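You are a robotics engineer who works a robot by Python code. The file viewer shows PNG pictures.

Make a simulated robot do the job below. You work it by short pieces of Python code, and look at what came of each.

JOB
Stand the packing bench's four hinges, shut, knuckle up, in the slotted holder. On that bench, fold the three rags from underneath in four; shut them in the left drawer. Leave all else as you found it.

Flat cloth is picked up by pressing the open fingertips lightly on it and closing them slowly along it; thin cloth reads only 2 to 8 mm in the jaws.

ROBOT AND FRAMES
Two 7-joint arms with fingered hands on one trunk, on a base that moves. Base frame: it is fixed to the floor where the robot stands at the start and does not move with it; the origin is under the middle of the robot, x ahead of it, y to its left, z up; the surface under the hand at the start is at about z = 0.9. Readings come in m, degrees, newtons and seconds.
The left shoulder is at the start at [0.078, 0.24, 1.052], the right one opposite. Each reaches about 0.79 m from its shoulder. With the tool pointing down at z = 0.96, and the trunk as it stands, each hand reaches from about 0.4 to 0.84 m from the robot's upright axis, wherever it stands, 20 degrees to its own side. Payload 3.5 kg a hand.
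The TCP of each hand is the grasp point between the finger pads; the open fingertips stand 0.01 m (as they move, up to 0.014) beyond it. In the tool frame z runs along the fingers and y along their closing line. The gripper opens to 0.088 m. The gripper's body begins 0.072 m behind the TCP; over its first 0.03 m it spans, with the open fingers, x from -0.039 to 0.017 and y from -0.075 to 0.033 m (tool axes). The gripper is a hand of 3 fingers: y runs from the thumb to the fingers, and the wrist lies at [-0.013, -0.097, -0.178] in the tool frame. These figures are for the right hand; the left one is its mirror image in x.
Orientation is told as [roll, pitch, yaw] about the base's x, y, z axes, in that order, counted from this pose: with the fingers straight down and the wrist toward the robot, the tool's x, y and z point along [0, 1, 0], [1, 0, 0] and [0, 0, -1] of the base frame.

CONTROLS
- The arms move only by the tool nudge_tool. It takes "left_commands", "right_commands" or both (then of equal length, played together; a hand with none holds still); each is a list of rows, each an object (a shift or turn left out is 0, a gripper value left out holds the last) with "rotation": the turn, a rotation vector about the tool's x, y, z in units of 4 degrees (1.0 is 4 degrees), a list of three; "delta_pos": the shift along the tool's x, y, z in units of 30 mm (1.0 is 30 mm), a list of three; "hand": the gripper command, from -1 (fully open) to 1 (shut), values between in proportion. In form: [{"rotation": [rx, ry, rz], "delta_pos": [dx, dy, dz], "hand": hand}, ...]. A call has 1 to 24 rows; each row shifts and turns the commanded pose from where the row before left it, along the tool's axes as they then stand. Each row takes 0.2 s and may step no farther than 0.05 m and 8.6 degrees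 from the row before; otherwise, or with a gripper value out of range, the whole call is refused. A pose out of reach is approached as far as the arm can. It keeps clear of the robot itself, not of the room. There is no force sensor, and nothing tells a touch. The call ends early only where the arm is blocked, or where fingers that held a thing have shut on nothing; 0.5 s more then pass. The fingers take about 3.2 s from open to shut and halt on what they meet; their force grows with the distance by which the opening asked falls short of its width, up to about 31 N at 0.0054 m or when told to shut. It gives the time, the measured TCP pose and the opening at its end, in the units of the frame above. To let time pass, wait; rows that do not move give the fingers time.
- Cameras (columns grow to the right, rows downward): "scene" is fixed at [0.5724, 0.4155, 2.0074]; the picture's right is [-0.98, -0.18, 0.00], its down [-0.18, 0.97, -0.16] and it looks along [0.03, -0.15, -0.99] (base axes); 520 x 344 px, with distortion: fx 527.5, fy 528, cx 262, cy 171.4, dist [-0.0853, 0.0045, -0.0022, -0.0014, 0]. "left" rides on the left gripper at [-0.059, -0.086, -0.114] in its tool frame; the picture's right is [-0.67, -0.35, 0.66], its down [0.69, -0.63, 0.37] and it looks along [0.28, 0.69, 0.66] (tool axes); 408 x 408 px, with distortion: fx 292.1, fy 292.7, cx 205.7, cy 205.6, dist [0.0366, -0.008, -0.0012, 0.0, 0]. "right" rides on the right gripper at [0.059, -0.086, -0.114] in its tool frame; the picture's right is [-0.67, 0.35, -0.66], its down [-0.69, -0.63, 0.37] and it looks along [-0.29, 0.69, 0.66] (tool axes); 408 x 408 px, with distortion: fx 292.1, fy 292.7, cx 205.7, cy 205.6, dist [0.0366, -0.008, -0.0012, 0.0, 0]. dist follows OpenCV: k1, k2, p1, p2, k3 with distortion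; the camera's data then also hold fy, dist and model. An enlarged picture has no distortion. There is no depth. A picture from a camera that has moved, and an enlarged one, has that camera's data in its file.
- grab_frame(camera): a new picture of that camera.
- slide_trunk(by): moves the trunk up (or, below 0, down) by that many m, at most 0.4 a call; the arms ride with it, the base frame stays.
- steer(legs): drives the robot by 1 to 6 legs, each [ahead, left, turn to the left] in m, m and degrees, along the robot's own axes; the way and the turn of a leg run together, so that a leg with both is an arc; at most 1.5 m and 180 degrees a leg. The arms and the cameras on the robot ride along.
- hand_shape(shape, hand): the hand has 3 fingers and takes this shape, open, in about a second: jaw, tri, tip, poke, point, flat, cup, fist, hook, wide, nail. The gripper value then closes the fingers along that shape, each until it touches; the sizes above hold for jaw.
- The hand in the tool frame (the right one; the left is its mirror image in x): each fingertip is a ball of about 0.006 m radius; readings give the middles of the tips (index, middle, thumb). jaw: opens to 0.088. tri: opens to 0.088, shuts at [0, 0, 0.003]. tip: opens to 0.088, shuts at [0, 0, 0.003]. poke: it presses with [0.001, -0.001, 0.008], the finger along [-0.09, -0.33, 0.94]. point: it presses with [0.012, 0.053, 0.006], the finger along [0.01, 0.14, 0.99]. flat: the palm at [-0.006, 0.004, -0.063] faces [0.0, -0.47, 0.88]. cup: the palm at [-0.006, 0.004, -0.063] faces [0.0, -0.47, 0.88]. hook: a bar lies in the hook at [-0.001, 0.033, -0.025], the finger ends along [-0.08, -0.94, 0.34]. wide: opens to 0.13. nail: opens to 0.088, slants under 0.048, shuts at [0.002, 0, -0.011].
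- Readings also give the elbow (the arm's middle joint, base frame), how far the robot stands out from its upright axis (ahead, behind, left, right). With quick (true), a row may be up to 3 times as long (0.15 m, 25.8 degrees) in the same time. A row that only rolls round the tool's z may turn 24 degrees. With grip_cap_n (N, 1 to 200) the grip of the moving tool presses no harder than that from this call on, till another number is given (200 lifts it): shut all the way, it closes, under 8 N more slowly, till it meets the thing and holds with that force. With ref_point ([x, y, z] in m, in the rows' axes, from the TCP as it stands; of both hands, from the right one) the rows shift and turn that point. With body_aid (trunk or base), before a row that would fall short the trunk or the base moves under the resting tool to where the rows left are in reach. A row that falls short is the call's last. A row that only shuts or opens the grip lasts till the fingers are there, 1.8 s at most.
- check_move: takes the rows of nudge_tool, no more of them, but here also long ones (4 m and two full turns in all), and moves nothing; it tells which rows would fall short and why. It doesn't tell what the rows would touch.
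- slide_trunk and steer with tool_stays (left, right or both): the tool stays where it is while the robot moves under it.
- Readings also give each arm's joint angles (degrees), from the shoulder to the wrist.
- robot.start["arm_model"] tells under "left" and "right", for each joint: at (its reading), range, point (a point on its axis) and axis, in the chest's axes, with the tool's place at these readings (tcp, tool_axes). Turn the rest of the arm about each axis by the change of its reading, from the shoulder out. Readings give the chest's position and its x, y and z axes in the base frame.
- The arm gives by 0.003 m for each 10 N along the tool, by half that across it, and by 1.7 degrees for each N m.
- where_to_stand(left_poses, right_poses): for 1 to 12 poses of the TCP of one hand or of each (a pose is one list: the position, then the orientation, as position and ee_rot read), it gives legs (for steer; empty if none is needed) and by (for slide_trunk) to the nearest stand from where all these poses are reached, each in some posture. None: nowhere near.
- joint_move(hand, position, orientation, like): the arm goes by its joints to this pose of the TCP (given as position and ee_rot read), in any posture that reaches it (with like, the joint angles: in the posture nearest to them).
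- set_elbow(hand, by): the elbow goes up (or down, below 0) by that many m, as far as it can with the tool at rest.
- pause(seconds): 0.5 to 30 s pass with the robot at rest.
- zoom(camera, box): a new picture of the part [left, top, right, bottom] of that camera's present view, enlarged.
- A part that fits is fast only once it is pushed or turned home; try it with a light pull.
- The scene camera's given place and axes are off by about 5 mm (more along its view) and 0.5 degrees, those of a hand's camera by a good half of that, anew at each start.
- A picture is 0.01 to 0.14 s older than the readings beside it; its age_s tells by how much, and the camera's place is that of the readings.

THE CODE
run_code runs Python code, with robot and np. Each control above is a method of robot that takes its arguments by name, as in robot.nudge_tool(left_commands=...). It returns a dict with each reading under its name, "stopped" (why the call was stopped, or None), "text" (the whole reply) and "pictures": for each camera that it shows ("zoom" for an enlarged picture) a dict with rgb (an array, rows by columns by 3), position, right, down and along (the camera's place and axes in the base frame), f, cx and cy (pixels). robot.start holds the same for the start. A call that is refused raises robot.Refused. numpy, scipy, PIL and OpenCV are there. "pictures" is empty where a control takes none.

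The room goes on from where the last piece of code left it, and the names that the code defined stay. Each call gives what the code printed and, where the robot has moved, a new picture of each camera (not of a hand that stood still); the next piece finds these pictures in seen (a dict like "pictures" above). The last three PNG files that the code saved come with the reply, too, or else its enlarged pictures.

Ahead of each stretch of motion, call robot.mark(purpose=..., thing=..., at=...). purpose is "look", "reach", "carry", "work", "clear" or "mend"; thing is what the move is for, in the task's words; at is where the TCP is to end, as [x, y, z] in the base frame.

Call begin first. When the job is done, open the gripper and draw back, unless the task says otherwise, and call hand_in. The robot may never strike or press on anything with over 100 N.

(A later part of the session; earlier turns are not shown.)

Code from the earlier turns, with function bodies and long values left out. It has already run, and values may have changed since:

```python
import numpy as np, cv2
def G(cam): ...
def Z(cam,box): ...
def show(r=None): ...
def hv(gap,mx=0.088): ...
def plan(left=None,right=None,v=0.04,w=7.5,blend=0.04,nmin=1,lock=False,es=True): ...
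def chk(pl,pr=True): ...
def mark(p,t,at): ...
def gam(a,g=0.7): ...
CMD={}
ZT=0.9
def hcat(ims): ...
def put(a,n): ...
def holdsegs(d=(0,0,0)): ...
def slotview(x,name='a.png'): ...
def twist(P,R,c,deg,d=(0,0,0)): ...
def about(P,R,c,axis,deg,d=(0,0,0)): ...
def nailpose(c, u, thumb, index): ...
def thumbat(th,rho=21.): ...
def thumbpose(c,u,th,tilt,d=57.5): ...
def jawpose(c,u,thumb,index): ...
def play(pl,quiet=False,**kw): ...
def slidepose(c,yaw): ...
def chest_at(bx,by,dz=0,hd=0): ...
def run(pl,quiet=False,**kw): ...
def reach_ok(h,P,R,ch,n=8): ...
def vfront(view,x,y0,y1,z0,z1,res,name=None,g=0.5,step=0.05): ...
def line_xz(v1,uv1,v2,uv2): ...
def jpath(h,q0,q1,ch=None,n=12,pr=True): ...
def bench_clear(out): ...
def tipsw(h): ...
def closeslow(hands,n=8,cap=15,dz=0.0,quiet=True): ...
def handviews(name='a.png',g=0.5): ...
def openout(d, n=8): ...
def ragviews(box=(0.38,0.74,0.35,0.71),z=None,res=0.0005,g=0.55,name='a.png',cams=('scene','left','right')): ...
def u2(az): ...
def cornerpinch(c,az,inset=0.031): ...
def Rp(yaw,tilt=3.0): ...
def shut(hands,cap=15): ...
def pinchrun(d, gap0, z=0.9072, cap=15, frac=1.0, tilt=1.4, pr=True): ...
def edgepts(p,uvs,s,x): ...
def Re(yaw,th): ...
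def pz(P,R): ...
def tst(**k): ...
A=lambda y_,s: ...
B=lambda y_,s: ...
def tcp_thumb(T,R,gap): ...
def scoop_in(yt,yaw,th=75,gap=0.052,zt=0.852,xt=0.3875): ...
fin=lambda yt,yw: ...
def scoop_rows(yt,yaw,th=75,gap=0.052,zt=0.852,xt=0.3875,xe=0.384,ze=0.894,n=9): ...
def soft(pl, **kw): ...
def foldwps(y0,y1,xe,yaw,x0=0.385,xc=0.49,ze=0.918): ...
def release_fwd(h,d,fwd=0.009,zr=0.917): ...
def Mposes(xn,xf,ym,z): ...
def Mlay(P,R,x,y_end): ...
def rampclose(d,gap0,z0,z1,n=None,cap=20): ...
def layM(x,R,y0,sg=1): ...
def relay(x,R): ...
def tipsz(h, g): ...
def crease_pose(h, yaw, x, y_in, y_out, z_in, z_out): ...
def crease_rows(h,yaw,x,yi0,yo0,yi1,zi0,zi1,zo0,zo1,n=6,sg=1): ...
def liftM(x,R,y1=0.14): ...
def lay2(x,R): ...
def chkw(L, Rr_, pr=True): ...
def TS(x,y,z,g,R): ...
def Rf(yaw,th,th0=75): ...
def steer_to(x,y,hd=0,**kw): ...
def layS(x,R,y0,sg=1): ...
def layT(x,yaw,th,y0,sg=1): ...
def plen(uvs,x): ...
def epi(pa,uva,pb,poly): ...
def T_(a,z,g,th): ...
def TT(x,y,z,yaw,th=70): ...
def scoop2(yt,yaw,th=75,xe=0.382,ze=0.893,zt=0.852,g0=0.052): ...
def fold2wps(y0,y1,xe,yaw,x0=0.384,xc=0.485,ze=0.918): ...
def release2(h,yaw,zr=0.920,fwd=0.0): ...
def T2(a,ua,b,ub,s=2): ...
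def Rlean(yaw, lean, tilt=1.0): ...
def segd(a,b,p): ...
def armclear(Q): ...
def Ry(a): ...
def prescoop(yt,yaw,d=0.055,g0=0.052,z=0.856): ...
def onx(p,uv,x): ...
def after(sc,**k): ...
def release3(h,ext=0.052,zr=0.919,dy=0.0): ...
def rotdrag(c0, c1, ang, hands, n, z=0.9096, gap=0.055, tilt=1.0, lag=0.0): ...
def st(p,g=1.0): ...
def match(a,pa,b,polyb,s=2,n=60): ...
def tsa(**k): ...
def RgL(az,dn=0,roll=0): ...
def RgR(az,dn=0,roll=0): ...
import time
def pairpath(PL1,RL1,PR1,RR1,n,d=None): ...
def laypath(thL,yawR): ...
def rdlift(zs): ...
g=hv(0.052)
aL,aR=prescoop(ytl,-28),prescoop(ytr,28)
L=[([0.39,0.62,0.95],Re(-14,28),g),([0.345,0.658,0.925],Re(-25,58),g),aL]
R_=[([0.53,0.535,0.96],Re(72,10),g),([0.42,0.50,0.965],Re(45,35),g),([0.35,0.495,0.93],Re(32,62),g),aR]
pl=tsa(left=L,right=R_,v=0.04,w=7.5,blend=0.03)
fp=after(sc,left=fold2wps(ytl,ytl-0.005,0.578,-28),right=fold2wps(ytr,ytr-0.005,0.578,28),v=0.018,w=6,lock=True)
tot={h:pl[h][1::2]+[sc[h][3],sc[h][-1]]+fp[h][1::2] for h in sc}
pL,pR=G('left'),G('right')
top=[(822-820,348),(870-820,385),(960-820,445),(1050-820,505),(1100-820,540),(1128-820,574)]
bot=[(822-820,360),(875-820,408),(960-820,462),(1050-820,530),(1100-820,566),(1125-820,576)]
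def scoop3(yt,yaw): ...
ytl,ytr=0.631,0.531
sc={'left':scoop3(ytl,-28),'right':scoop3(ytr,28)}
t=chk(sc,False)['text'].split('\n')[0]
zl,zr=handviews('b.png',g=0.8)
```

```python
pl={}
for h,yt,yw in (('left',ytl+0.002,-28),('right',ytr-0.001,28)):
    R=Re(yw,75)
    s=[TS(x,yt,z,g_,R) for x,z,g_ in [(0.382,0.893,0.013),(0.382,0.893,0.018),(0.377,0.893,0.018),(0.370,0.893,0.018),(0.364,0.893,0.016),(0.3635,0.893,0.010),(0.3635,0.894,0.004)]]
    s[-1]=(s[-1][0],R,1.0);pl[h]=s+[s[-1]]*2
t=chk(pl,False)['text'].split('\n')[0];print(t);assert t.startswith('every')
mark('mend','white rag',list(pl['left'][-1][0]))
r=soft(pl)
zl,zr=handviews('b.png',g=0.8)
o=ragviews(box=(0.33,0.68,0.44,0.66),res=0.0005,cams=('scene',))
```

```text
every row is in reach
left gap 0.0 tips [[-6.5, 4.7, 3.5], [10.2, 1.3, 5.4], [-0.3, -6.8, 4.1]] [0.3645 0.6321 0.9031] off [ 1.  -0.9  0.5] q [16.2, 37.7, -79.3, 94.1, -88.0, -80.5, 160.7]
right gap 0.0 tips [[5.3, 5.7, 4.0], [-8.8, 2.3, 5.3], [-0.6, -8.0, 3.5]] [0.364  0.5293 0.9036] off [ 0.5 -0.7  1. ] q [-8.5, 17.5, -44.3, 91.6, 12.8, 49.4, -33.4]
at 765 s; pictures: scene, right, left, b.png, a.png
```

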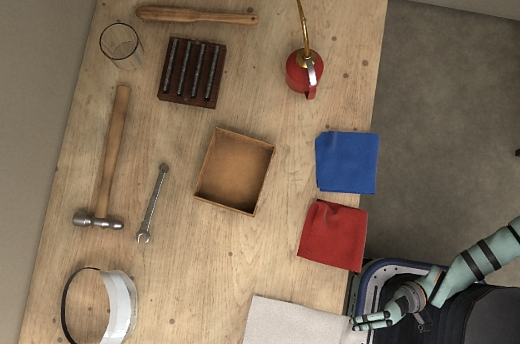

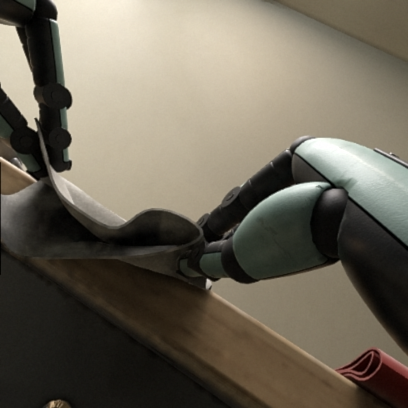

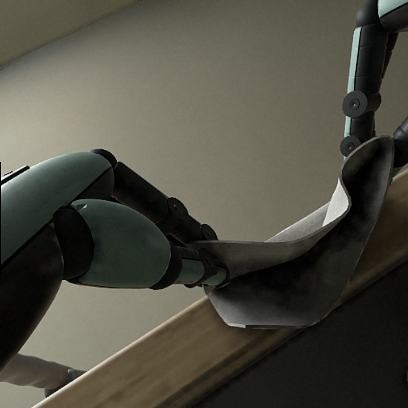

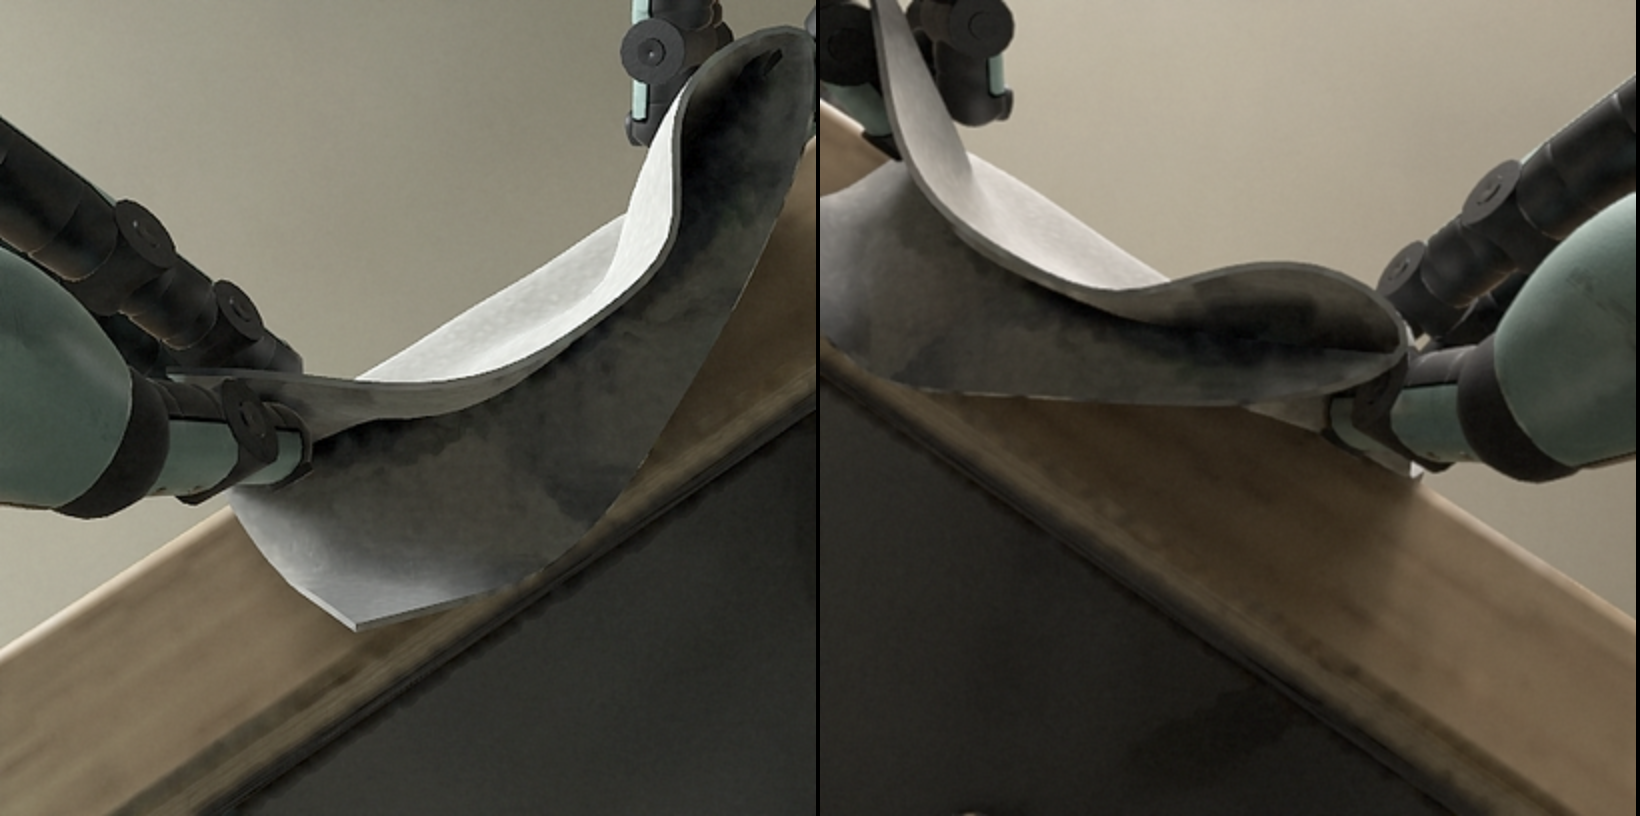

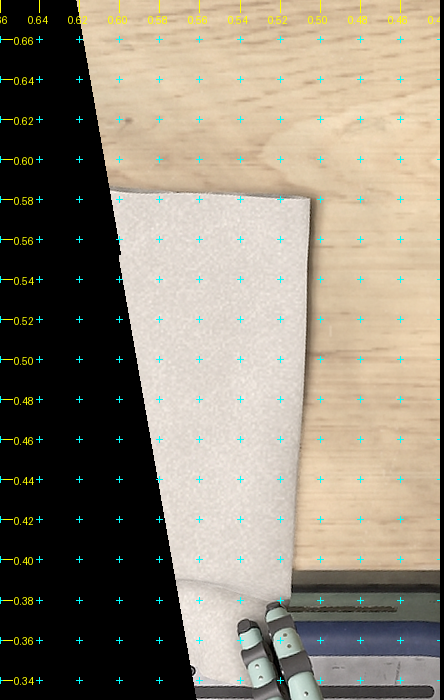

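```python
for x in (0.35,0.36,0.37,0.38,0.39):
    c=onx(zl,(357/2,628/2),x);print(x,c.round(4),'dist to bench edge',np.linalg.norm(c-[0.395,0.641,0.902]).round(4),'to crease end',np.linalg.norm(c-[0.334,0.517,0.905]).round(4))
print(onx(zl,(290/2,582/2),0.378).round(4),onx(zl,(232/2,505/2),0.39).round(4))
pL,pR=G('left'),G('right')
print('mid of lower edge',T2(pL,(300,325),pR,(5,248),1))
```

```text
0.35 [0.35   0.6397 0.8637] dist to bench edge 0.0591 to crease end 0.1304
0.36 [0.36   0.6395 0.8647] dist to bench edge 0.0512 to crease end 0.1315
0.37 [0.37   0.6393 0.8657] dist to bench edge 0.0441 to crease end 0.1334
0.38 [0.38   0.6391 0.8668] dist to bench edge 0.0383 to crease end 0.1359
0.39 [0.39   0.6389 0.8678] dist to bench edge 0.0346 to crease end 0.1392
[0.378  0.6446 0.8781] [0.39   0.6468 0.8975]
mid of lower edge (array([0.3704, 0.6111, 0.8553]), 0.9)
at 766 s; pictures: none, as the robot has not moved
```

```python
R=Re(-28,75)
pts=[(0.3635,0.633,0.892,0.012),(0.358,0.636,0.890,0.018),(0.342,0.644,0.887,0.024),(0.324,0.652,0.880,0.030),(0.316,0.656,0.866,0.036),(0.318,0.655,0.853,0.042),(0.328,0.650,0.846,0.048),(0.342,0.643,0.844,0.054),(0.356,0.636,0.844,0.060),(0.370,0.629,0.844,0.063),(0.376,0.627,0.846,0.063),
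     (0.374,0.627,0.853,0.057),(0.370,0.627,0.859,0.051),(0.367,0.628,0.865,0.045),(0.364,0.628,0.871,0.039),(0.362,0.629,0.877,0.033),(0.361,0.629,0.882,0.027),(0.360,0.630,0.886,0.021),(0.360,0.630,0.889,0.015),(0.360,0.631,0.892,0.009),(0.360,0.631,0.894,0.004)]
s=[TS(*p,R) for p in pts];s[-1]=(s[-1][0],R,1.0);s+=[s[-1]]*2
pl={'left':s};t=chk(pl,False)['text'].split('\n')[0];print(len(s),t);assert t.startswith('every')
print([np.round(x[0]+R@np.array([0,(p[3]+0.0127)/2,0.003]),3).tolist() for x,p in zip(s,pts)][4:13])
```

```text
23 every row is in reach
[[0.328, 0.65, 0.913], [0.331, 0.648, 0.906], [0.343, 0.642, 0.904], [0.358, 0.635, 0.908], [0.373, 0.627, 0.914], [0.388, 0.619, 0.917], [0.394, 0.617, 0.919], [0.391, 0.618, 0.92], [0.385, 0.619, 0.92]]
at 766 s; pictures: scene
```

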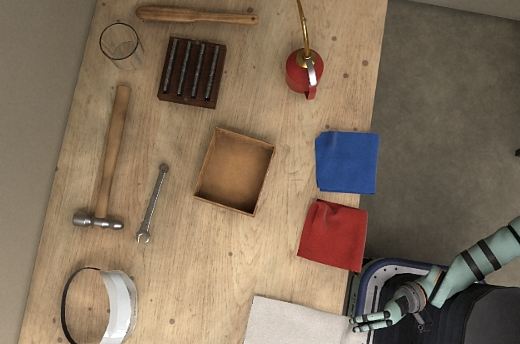

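```python
pts1=[(0.3635,0.633,0.892,0.012),(0.358,0.636,0.891,0.018),(0.342,0.644,0.888,0.024),(0.326,0.651,0.883,0.030),(0.318,0.655,0.875,0.036),(0.315,0.656,0.866,0.042),(0.316,0.656,0.858,0.048),(0.320,0.654,0.851,0.054),(0.328,0.650,0.846,0.060),(0.343,0.642,0.844,0.064),(0.360,0.634,0.844,0.064),(0.374,0.628,0.845,0.064)]
s=[TS(*p,R) for p in pts1]
pl={'left':s};t=chk(pl,False)['text'].split('\n')[0];print(len(s),t);assert t.startswith('every')
mark('mend','white rag',list(s[-1][0]))
r=soft(pl)
zl=Z('left',[130,130,400,400]);zr=Z('right',[0,90,240,330])
put(hcat([cv2.resize(gam(p['rgb'],0.7),None,fx=2,fy=2) for p in (zl,zr)]),'b.png')
```

```text
12 every row is in reach
left gap 0.0628 tips [[-5.0, 37.2, 2.5], [8.0, 36.9, 2.5], [0.5, -39.2, 2.2]] [0.3819 0.6236 0.8831] off [ 1.  -0.7  0.5] q [17.7, 33.5, -79.0, 86.2, -88.4, -81.3, 164.9]
at 768 s; pictures: scene, left, b.png
```

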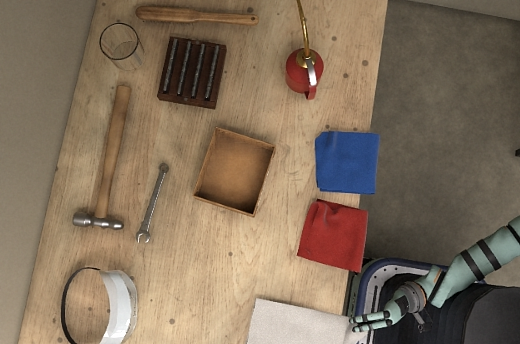

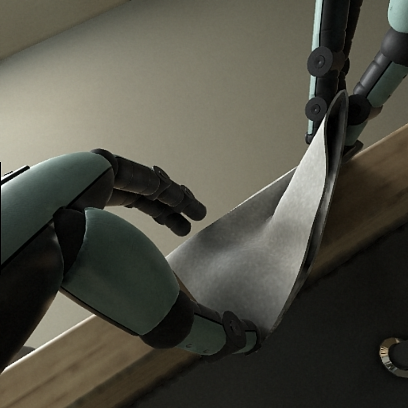

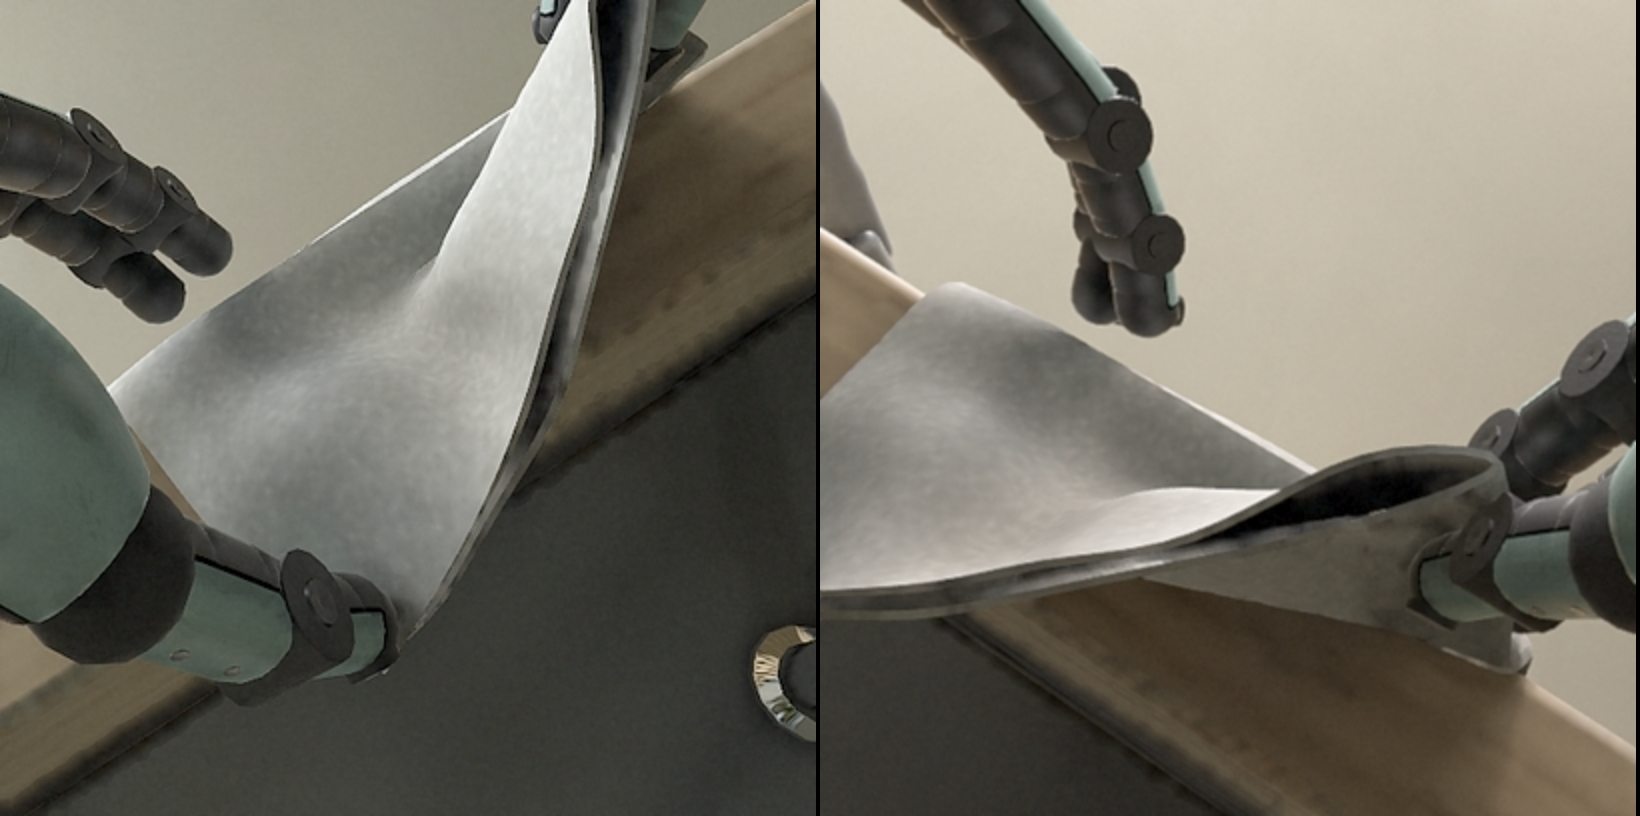

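```python
pts2=[(0.362,0.634,0.842,0.069),(0.350,0.640,0.835,0.074),(0.346,0.642,0.827,0.079),(0.348,0.641,0.821,0.084),(0.350,0.640,0.820,0.086)]
s=[TS(*p,R) for p in pts2]
pl={'left':s};t=chk(pl,False)['text'].split('\n')[0];print(len(s),t);assert t.startswith('every')
r=soft(pl);time.sleep(1.5)
zl2=Z('left',[130,130,400,400]);zr2=Z('right',[0,90,240,330])
put(hcat([cv2.resize(gam(p['rgb'],0.7),None,fx=2,fy=2) for p in (zl2,zr2)]),'b.png');print(tipsw('left'))
```

```text
5 every row is in reach
left gap 0.0794 tips [[-5.3, 47.5, 1.8], [8.5, 49.4, 3.2], [0.3, -49.0, 1.5]] [0.3604 0.6344 0.8688] off [ 1.  -0.6  0.6] q [15.0, 33.9, -79.6, 84.7, -90.3, -84.3, 167.7]
[[0.37040143 0.62350854 0.91428546]
 [0.37851871 0.63483434 0.91564414]
 [0.35051395 0.63954328 0.82105953]]
at 771 s; pictures: scene, left, b.png
```

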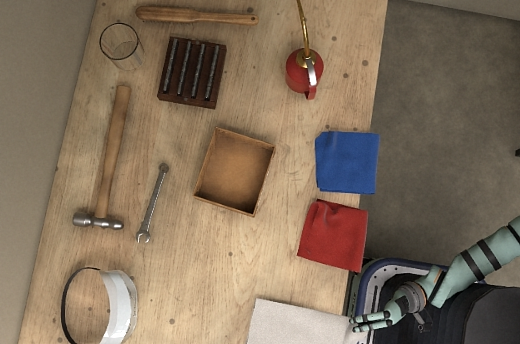

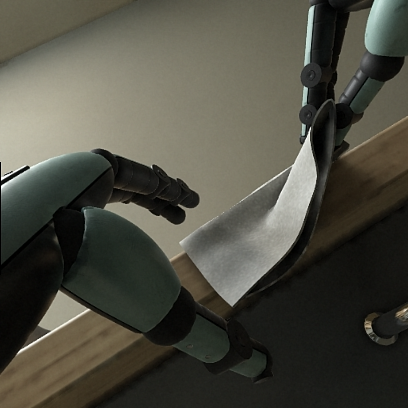

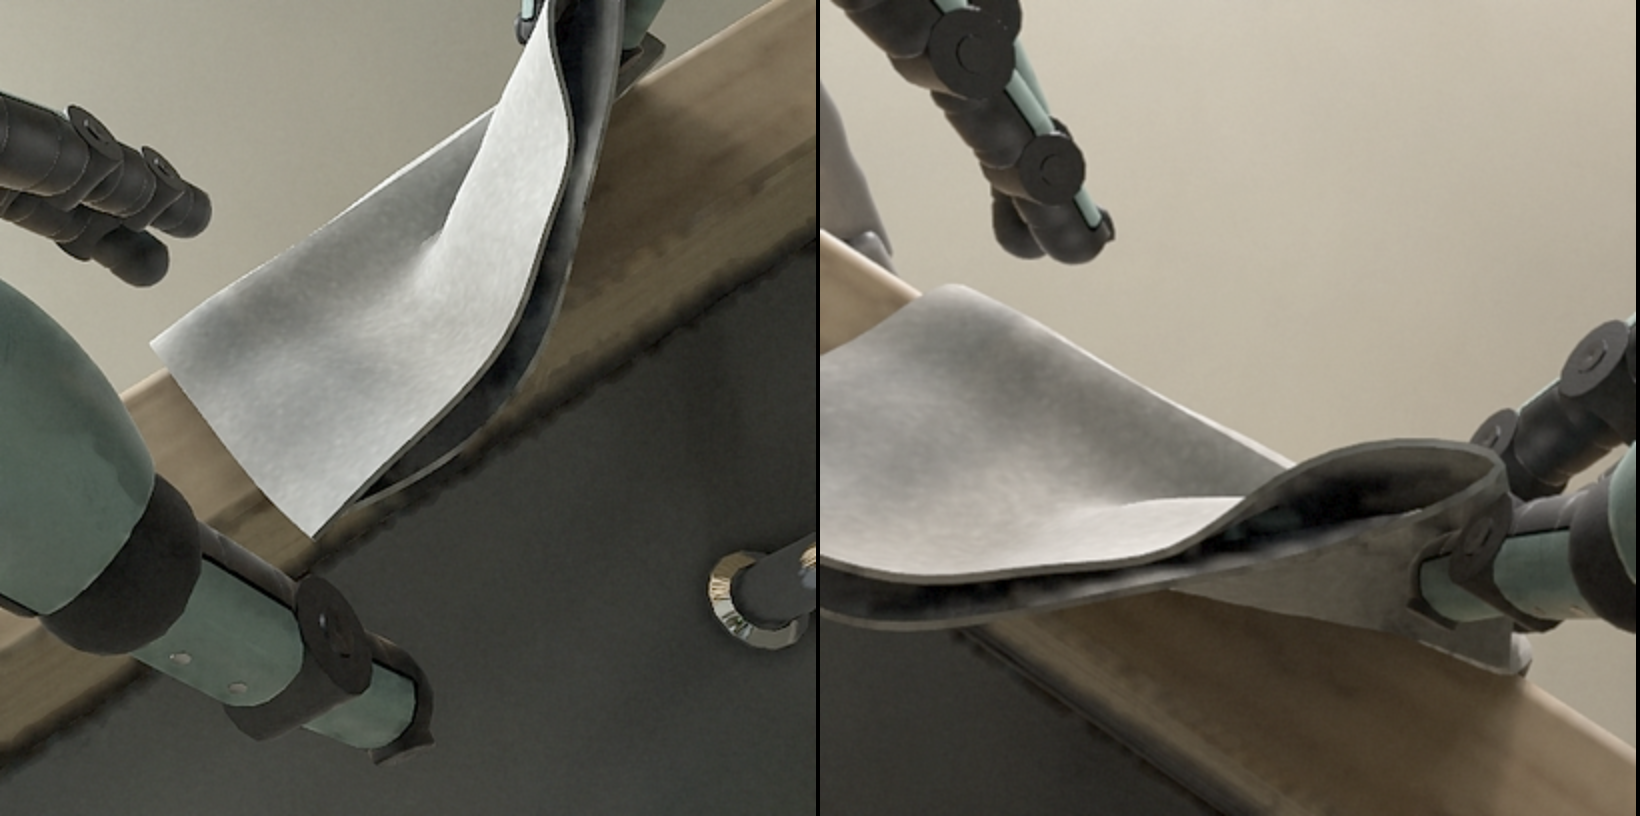

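```python
for x in (0.34,0.35,0.36,0.37,0.38):
    c=onx(zl2,(313/2,538/2),x);b=onx(zl2,(362/2,502/2),x);b2=onx(zl2,(470/2,447/2),x);print(x,c.round(4),np.linalg.norm(c-[0.393,0.642,0.904]).round(4),'| low',b.round(3),b2.round(3))
print(onx(zl2,(150/2,345/2),0.39).round(4))
o=ragviews(box=(0.30,0.66,0.44,0.66),res=0.0005,cams=('scene',))
```

```text
0.34 [0.34   0.6408 0.8409] 0.0824 | low [0.34  0.633 0.841] [0.34  0.616 0.839]
0.35 [0.35   0.6405 0.8429] 0.0747 | low [0.35  0.632 0.843] [0.35  0.614 0.841]
0.36 [0.36   0.6402 0.8449] 0.0677 | low [0.36  0.631 0.845] [0.36  0.612 0.843]
0.37 [0.37   0.6399 0.8469] 0.0616 | low [0.37  0.63  0.847] [0.37  0.609 0.845]
0.38 [0.38   0.6396 0.8489] 0.0567 | low [0.38  0.629 0.849] [0.38  0.607 0.847]
[0.39   0.6472 0.903 ]
at 773 s; pictures: a.png
```

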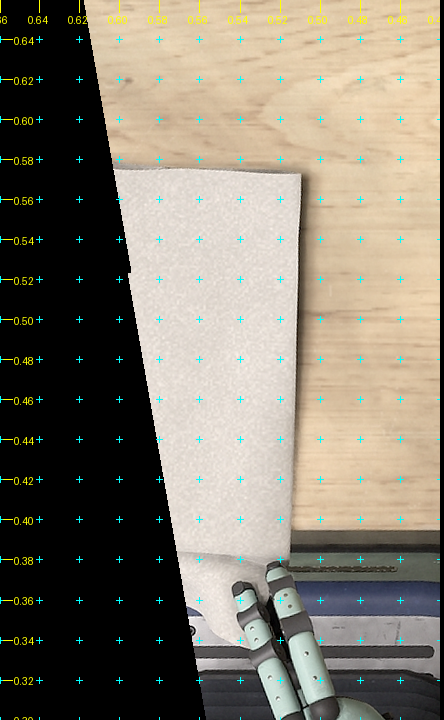

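```python
pts3=[(0.366,0.630,0.822,0.084),(0.382,0.621,0.823,0.084),(0.393,0.615,0.826,0.082),(0.392,0.615,0.832,0.077),(0.387,0.616,0.837,0.072),(0.381,0.617,0.842,0.067),(0.375,0.618,0.847,0.062),(0.370,0.619,0.852,0.057),(0.366,0.620,0.857,0.052),(0.363,0.621,0.863,0.046),(0.360,0.622,0.869,0.041),(0.358,0.623,0.874,0.035),(0.357,0.624,0.879,0.030),(0.356,0.625,0.884,0.024),(0.356,0.625,0.888,0.018),(0.356,0.625,0.891,0.012),(0.356,0.625,0.894,0.006)]
s=[TS(*p,R) for p in pts3];s+=[(s[-1][0],R,1.0)]*3
pl={'left':s};t=chk(pl,False)['text'].split('\n')[0];print(len(s),t);assert t.startswith('every')
r=soft(pl,grip_cap_n=15)
zl,zr=handviews('b.png',g=0.7)
o=ragviews(box=(0.30,0.66,0.44,0.66),res=0.0005,cams=('scene',))
```

```text
20 every row is in reach
left gap 0.0007 tips [[-4.1, 4.7, 1.7], [9.1, 1.5, 3.7], [0.8, -8.3, 2.5]] [0.3573 0.6239 0.9044] off [ 1.  -1.   0.8] q [16.0, 36.9, -80.1, 94.9, -87.5, -80.9, 159.1]
at 781 s; pictures: scene, left, b.png, a.png
```

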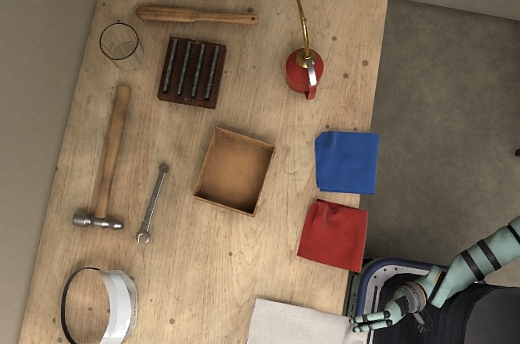

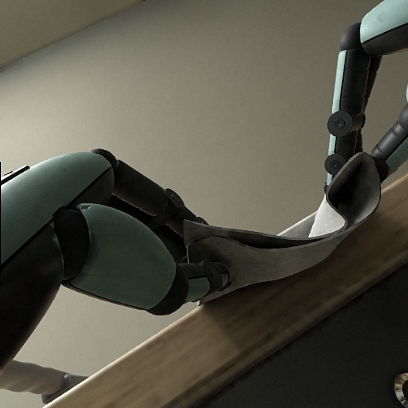

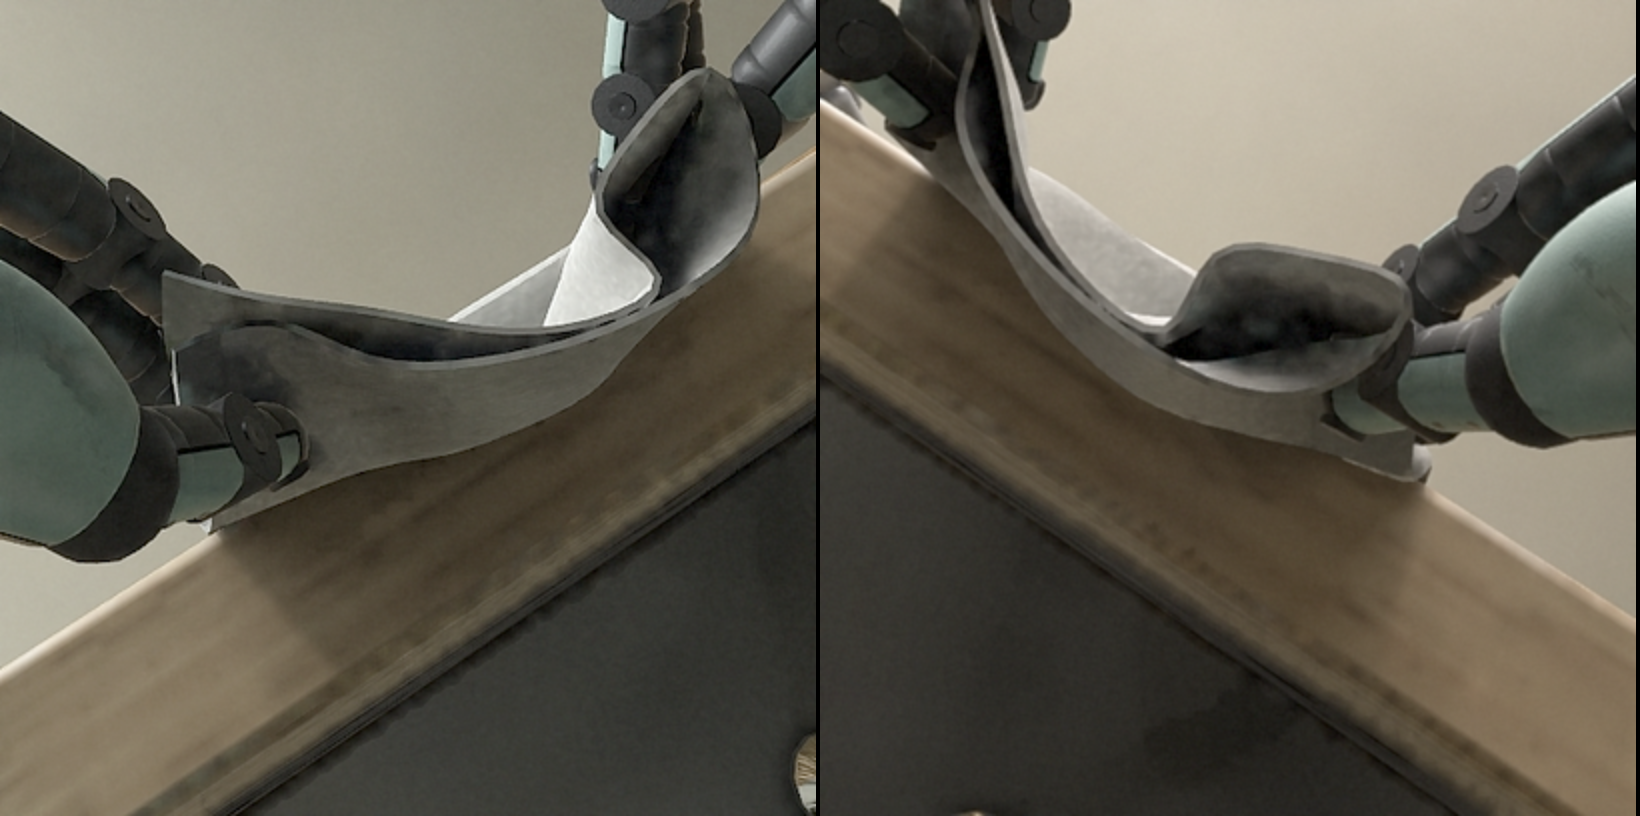

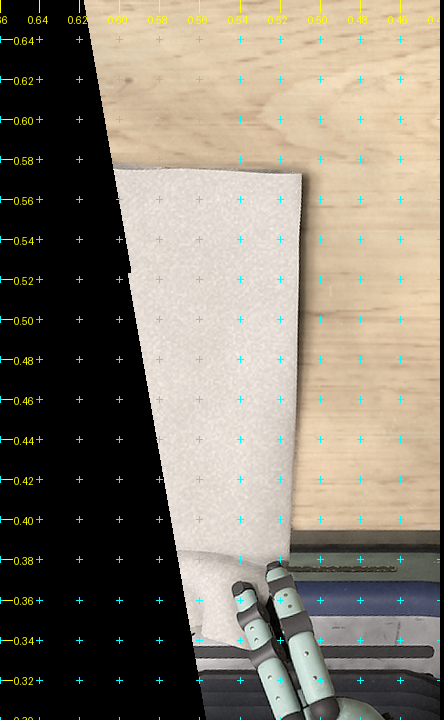

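```python
def f2(y0,y1,x0,xc,xe,yaw):
    y=lambda t:y0+(y1-y0)*t
    return [([x0+0.004,y(0.3),0.928],Rf(yaw,66)),([xc-0.047,y(.7),0.971],Rf(yaw,40)),([xc+0.003,y(1),0.987],Rf(yaw,15)),([xe-0.036,y(1),0.966],Rf(yaw,-8)),([xe-0.004,y(1),0.924],Rf(yaw,-24))]
fp=tsa(left=f2(0.625,0.625,0.357,0.447,0.541,-28),right=f2(0.530,0.523,0.364,0.449,0.537,28),v=0.018,w=6,lock=True)
mark('work','white rag',list(fp['left'][-1][0]))
r=soft(fp);show()
zl,zr=handviews('b.png',g=0.9)
o=ragviews(box=(0.40,0.64,0.44,0.70),res=0.0005,g=1.0)
```

```text
18 every row is in reach
left gap 0.0002 tips [[-4.1, 4.7, 1.7], [10.1, 1.9, 4.0], [-0.5, -6.8, 1.6]] [0.5379 0.6245 0.9243] off [ 0.9 -0.5  0.3] q [68.0, 40.7, -80.2, 76.8, 100.3, -48.8, 66.4]
right gap 0.0 tips [[6.7, 6.1, 4.9], [-10.6, 1.2, 3.3], [2.1, -4.5, 4.5]] [0.5332 0.5229 0.9243] off [ 0.2 -0.1  0.3] q [40.3, 13.2, -21.4, 75.7, 71.4, -94.5, 66.0]
t 786.2 stopped: None base [0.0199, 0.5623, 0.3] trunk [-0.341, 0.114]
  left [0.5379, 0.6245, 0.9243] [-30.3, 22.2, -7.8] gap 0.0002 jaw q [68.0, 40.7, -80.2, 76.8, 100.3, -48.8, 66.4] elb [0.322, 0.918, 1.196] | off mm [ 0.9 -0.5  0.3] deg 0.3
  right [0.5332, 0.5229, 0.9243] [30.5, 22.3, 7.9] gap 0.0 jaw q [40.3, 13.2, -21.4, 75.7, 71.4, -94.5, 66.0] elb [0.2581, 0.29, 1.051] | off mm [ 0.2 -0.1  0.3] deg 0.5
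at 786 s; pictures: scene, right, left, b.png, a.png
```

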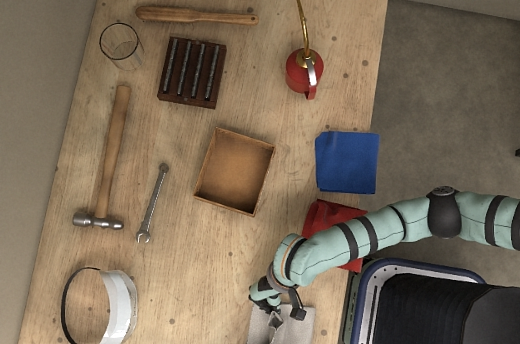

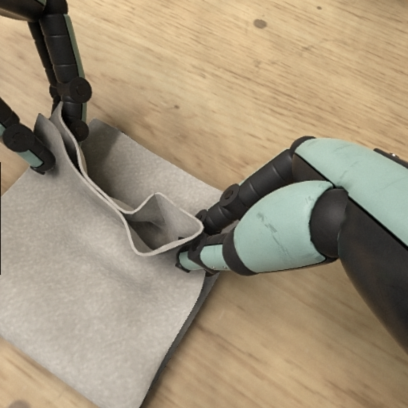

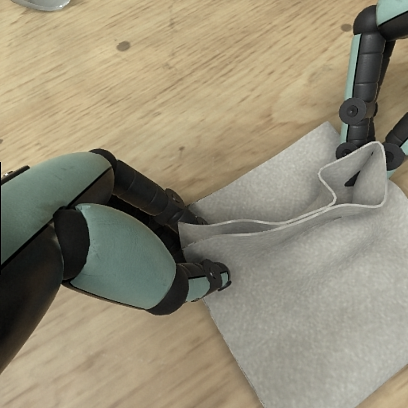

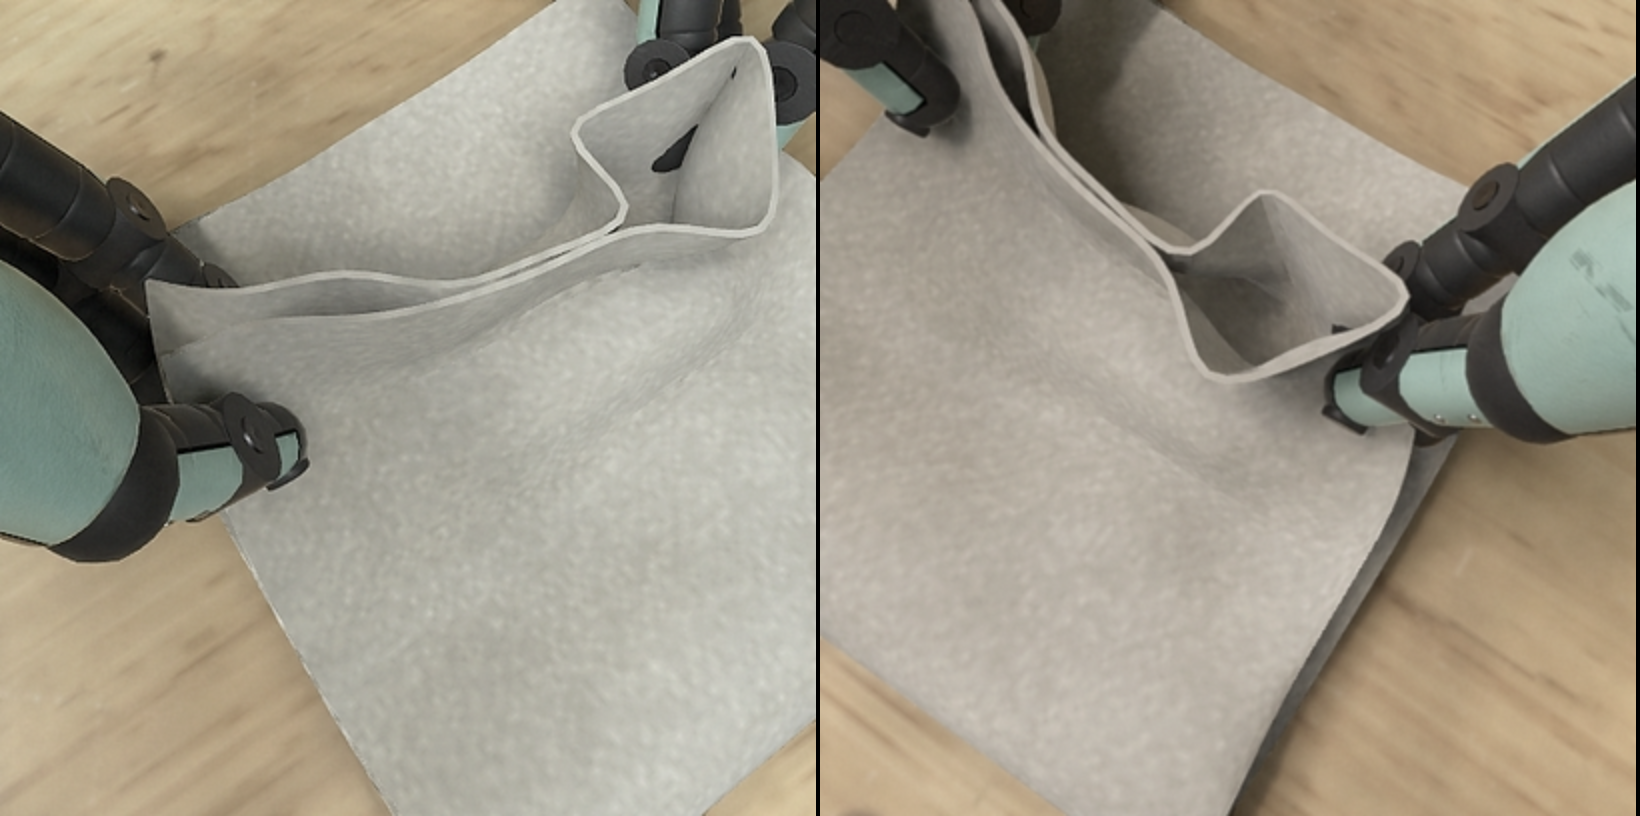

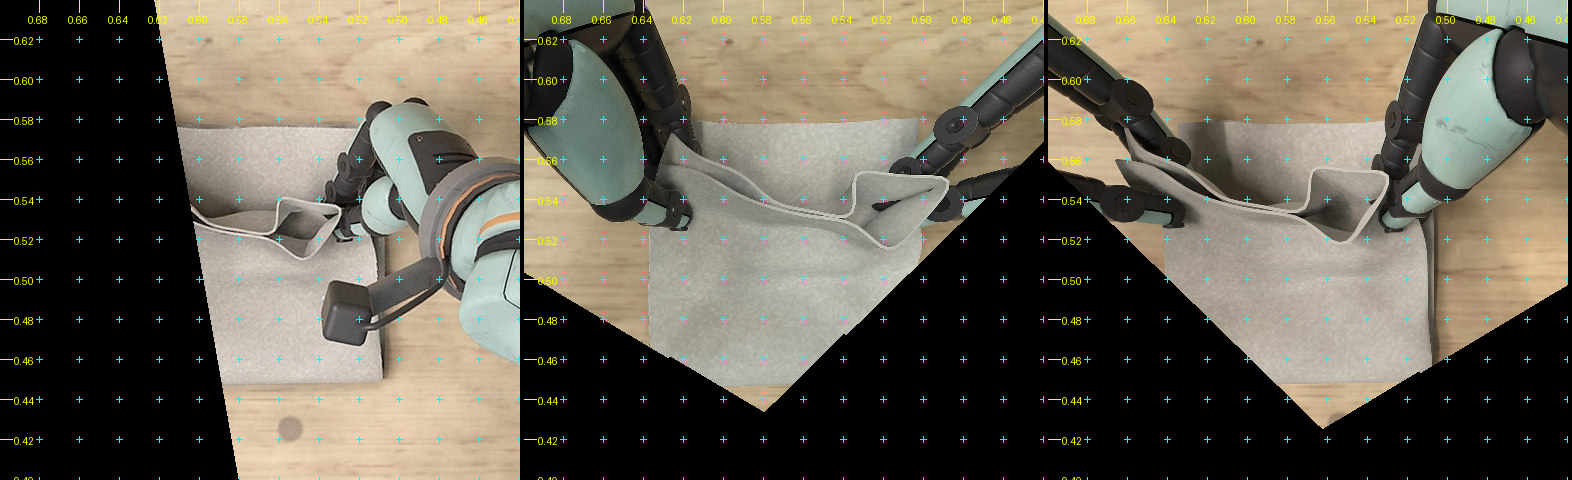

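```python
pl={}
for h,yw,ext,dy in (('left',-28,0.052,0.002),('right',28,0.058,0.002)):
    P=CMD[h][0].copy();s=[(P+[0.007,0,0],Rf(yw,-24),1.0)];P[0]+=0.007
    for a,g_,z,th in [(0.03,0.012,0.9235,-22),(0.10,0.018,0.923,-18),(0.22,0.023,0.922,-14),(0.38,0.026,0.921,-11),(0.54,0.026,0.920,-9),(0.70,0.026,0.920,-8),(0.85,0.026,0.921,-8),(0.96,0.026,0.928,-8),(1.0,0.028,0.948,-8)]:
        s.append((np.array([P[0]+a*ext,P[1]+a*dy,z]),Rf(yw,th),hv(g_)))
    pl[h]=s
t=chk(pl,False)['text'].split('\n')[0];print(t);assert t.startswith('every')
mark('clear','white rag',list(pl['left'][-1][0]))
r=soft(pl,grip_cap_n=200);show()
pL,pR=G('left'),G('right')
put(hcat([cv2.resize(gam(p['rgb'],0.9),None,fx=2,fy=2) for p in (pL,pR)]),'b.png')
o=ragviews(box=(0.40,0.64,0.44,0.70),z=ZT+0.006,res=0.0005,g=1.0)
```

```text
every row is in reach
left gap 0.0267 tips [[-4.7, 19.7, 3.2], [9.2, 20.2, 2.6], [0.6, -19.4, 2.5]] [0.5964 0.6263 0.9483] off [ 0.4 -0.7  0.3] q [69.6, 40.7, -80.0, 75.0, 83.4, -37.5, 67.5]
right gap 0.0278 tips [[5.3, 19.7, 3.6], [-9.0, 19.8, 3.1], [-0.3, -21.1, 1.8]] [0.5984 0.5244 0.9482] off [ 0.4 -0.6  0.2] q [44.2, 13.0, -20.9, 71.3, 60.0, -77.4, 53.4]
t 789.2 stopped: None base [0.0199, 0.5623, 0.3] trunk [-0.341, 0.114]
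  left [0.5964, 0.6263, 0.9483] [-28.3, 6.3, -6.9] gap 0.0267 jaw q [69.6, 40.7, -80.0, 75.0, 83.4, -37.5, 67.5] elb [0.326, 0.916, 1.203] | off mm [ 0.4 -0.7  0.3] deg 0.4
  right [0.5984, 0.5244, 0.9482] [28.2, 6.4, 7.2] gap 0.0278 jaw q [44.2, 13.0, -20.9, 71.3, 60.0, -77.4, 53.4] elb [0.273, 0.295, 1.065] | off mm [ 0.4 -0.6  0.2] deg 0.3
at 789 s; pictures: scene, right, left, b.png, a.png
```

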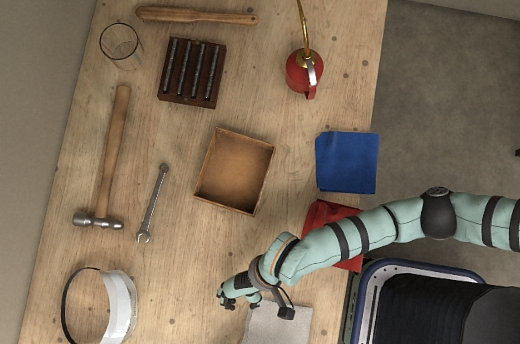

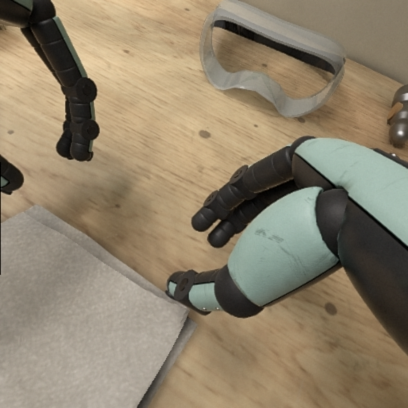

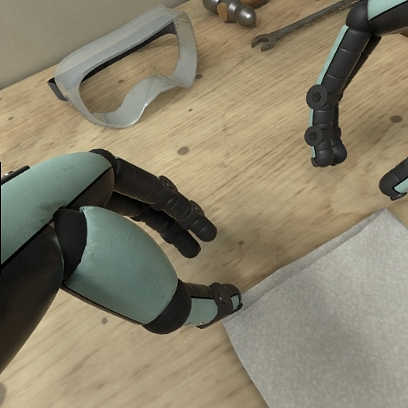

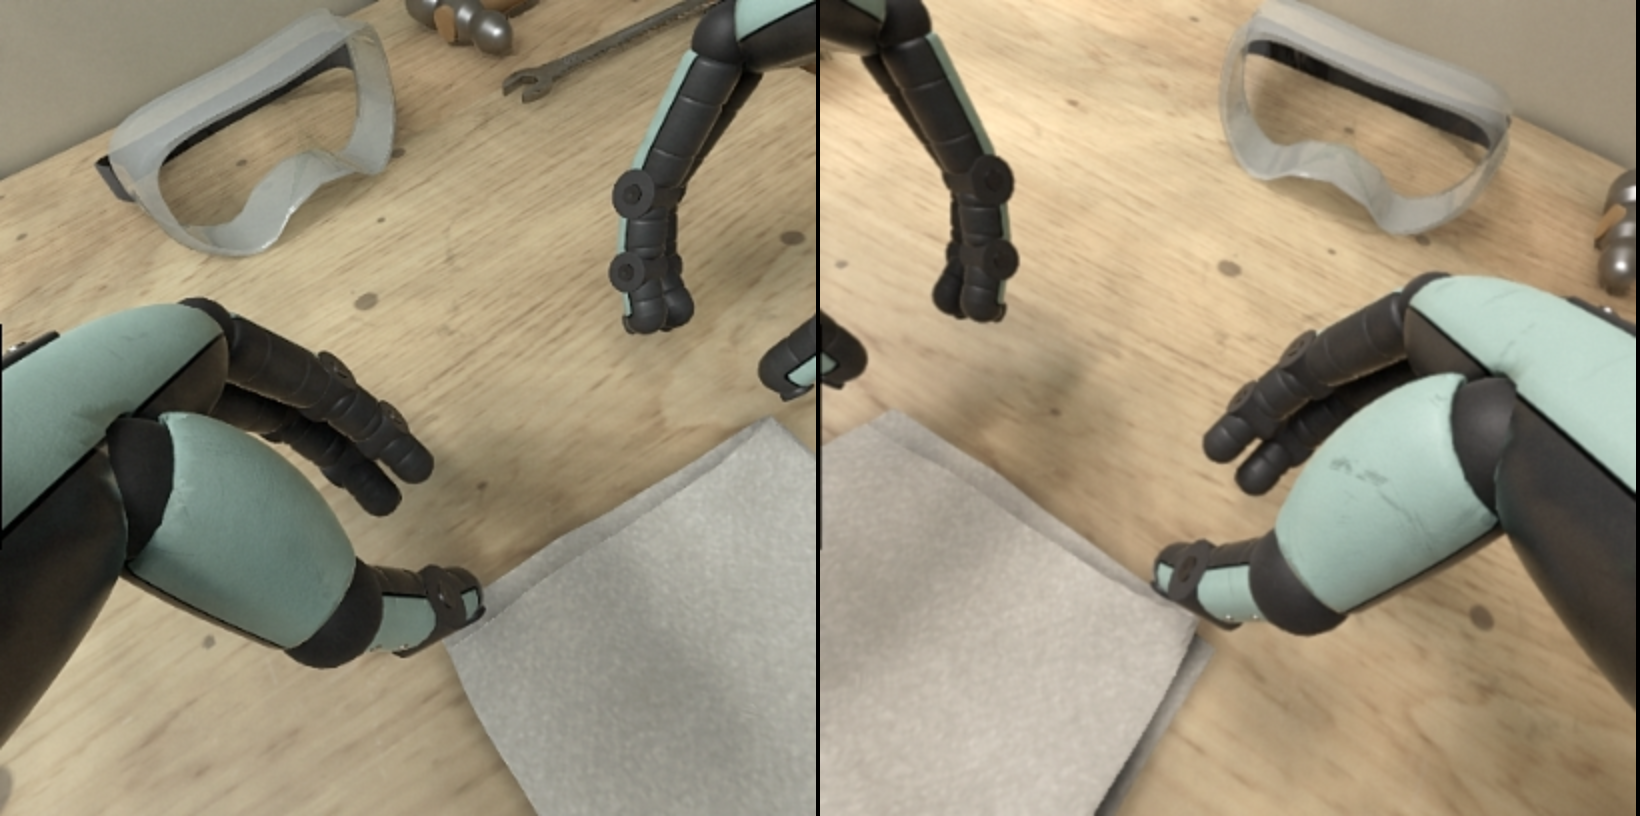

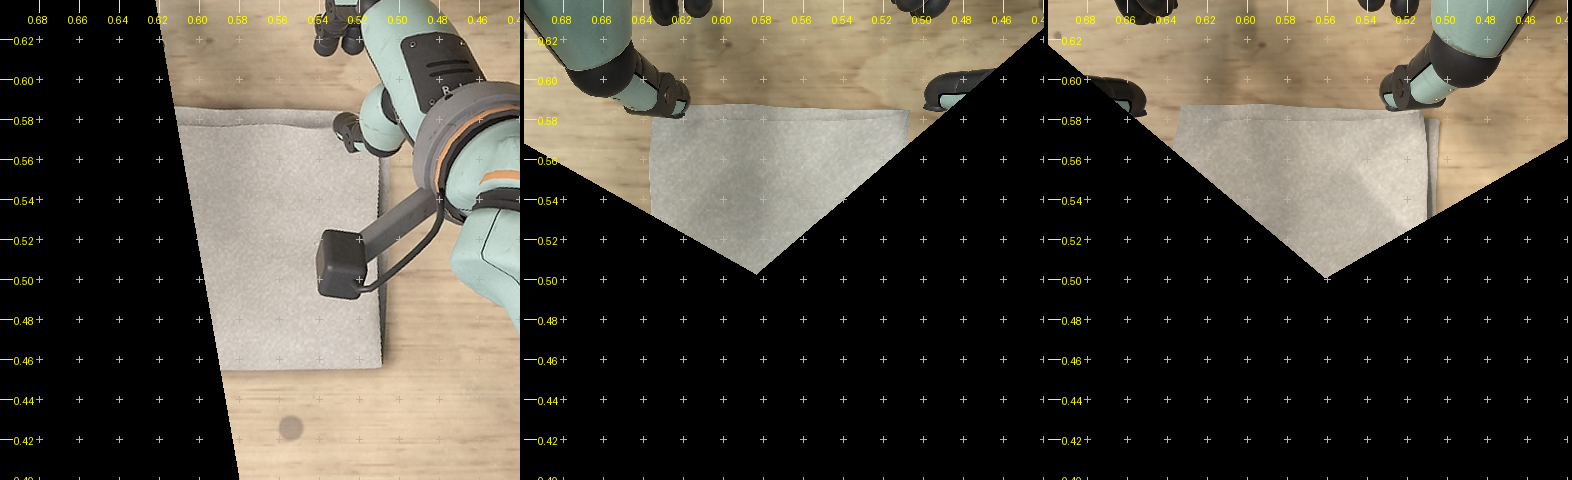

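```python
c0=np.array([0.5205,0.572]);c1=np.array([0.4355,0.570]);g=hv(0.06);y0=50;off=(0.008,0.0)
P0=c0+off
ap=plan(right=[([0.56,0.548,0.955],Rp(32,-1),g),([P0[0],P0[1],0.93],Rp(y0,1),g)],
        left=[([0.57,0.69,0.99],Rp(-15,5),hv(0.04)),([0.47,0.77,1.03],Re(-12,30),hv(0.042))],v=0.04,w=8,blend=0.02)
P,R,_=ap['right'][-1]
ap['right']+=[(np.array([P[0],P[1],z]),R,g) for z in (0.919,0.914,0.9124)]
rd=rotdrag(c0,c1,0,{'right':(off,y0)},6,z=0.9124,gap=0.06)['right']
P,R,_=rd[-1];rd+=[(P,R,g),(P+[0,0,0.008],R,g),(P+[-0.005,-0.005,0.04],R,g)]
sr=ap['right']+rd;sl=ap['left']+[ap['left'][-1]]*(len(sr)-len(ap['left']))
pl={'left':sl,'right':sr};t=chk(pl,False)['text'].split('\n')[0];print(len(sr),t);assert t.startswith('every')
mark('carry','white rag',list(P))
r=soft(pl);show()
o=ragviews(box=(0.33,0.60,0.25,0.70),z=ZT+0.006,res=0.0005,cams=('scene','right'),g=0.9)
```

```text
21 every row is in reach
left gap 0.0412 tips [[-5.1, 26.3, 2.6], [9.2, 27.4, 3.4], [0.3, -28.3, 3.3]] [0.4705 0.7701 1.0298] off [ 0.5  0.1 -0.2] q [50.6, 76.6, -75.5, 133.8, 9.5, -65.3, 114.9]
right gap 0.0559 tips [[4.9, 34.3, 3.6], [-9.8, 35.9, 2.8], [0.5, -35.2, 2.1]] [0.4385 0.5645 0.9533] off [ 0.  -0.5  0.9] q [34.0, 19.8, -39.5, 107.8, 60.9, -91.4, 35.8]
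t 794.0 stopped: None base [0.0199, 0.5623, 0.3] trunk [-0.341, 0.114]
  left [0.4705, 0.7701, 1.0298] [-0.5, -29.9, -11.8] gap 0.0412 jaw q [50.6, 76.6, -75.5, 133.8, 9.5, -65.3, 114.9] elb [0.194, 1.065, 1.237] | off mm [ 0.5  0.1 -0.2] deg 0.4
  right [0.4385, 0.5645, 0.9533] [0.3, -1.0, 50.0] gap 0.0559 jaw q [34.0, 19.8, -39.5, 107.8, 60.9, -91.4, 35.8] elb [0.228, 0.256, 1.033] | off mm [ 0.  -0.5  0.9] deg 0.3
at 794 s; pictures: scene, right, left, a.png
```

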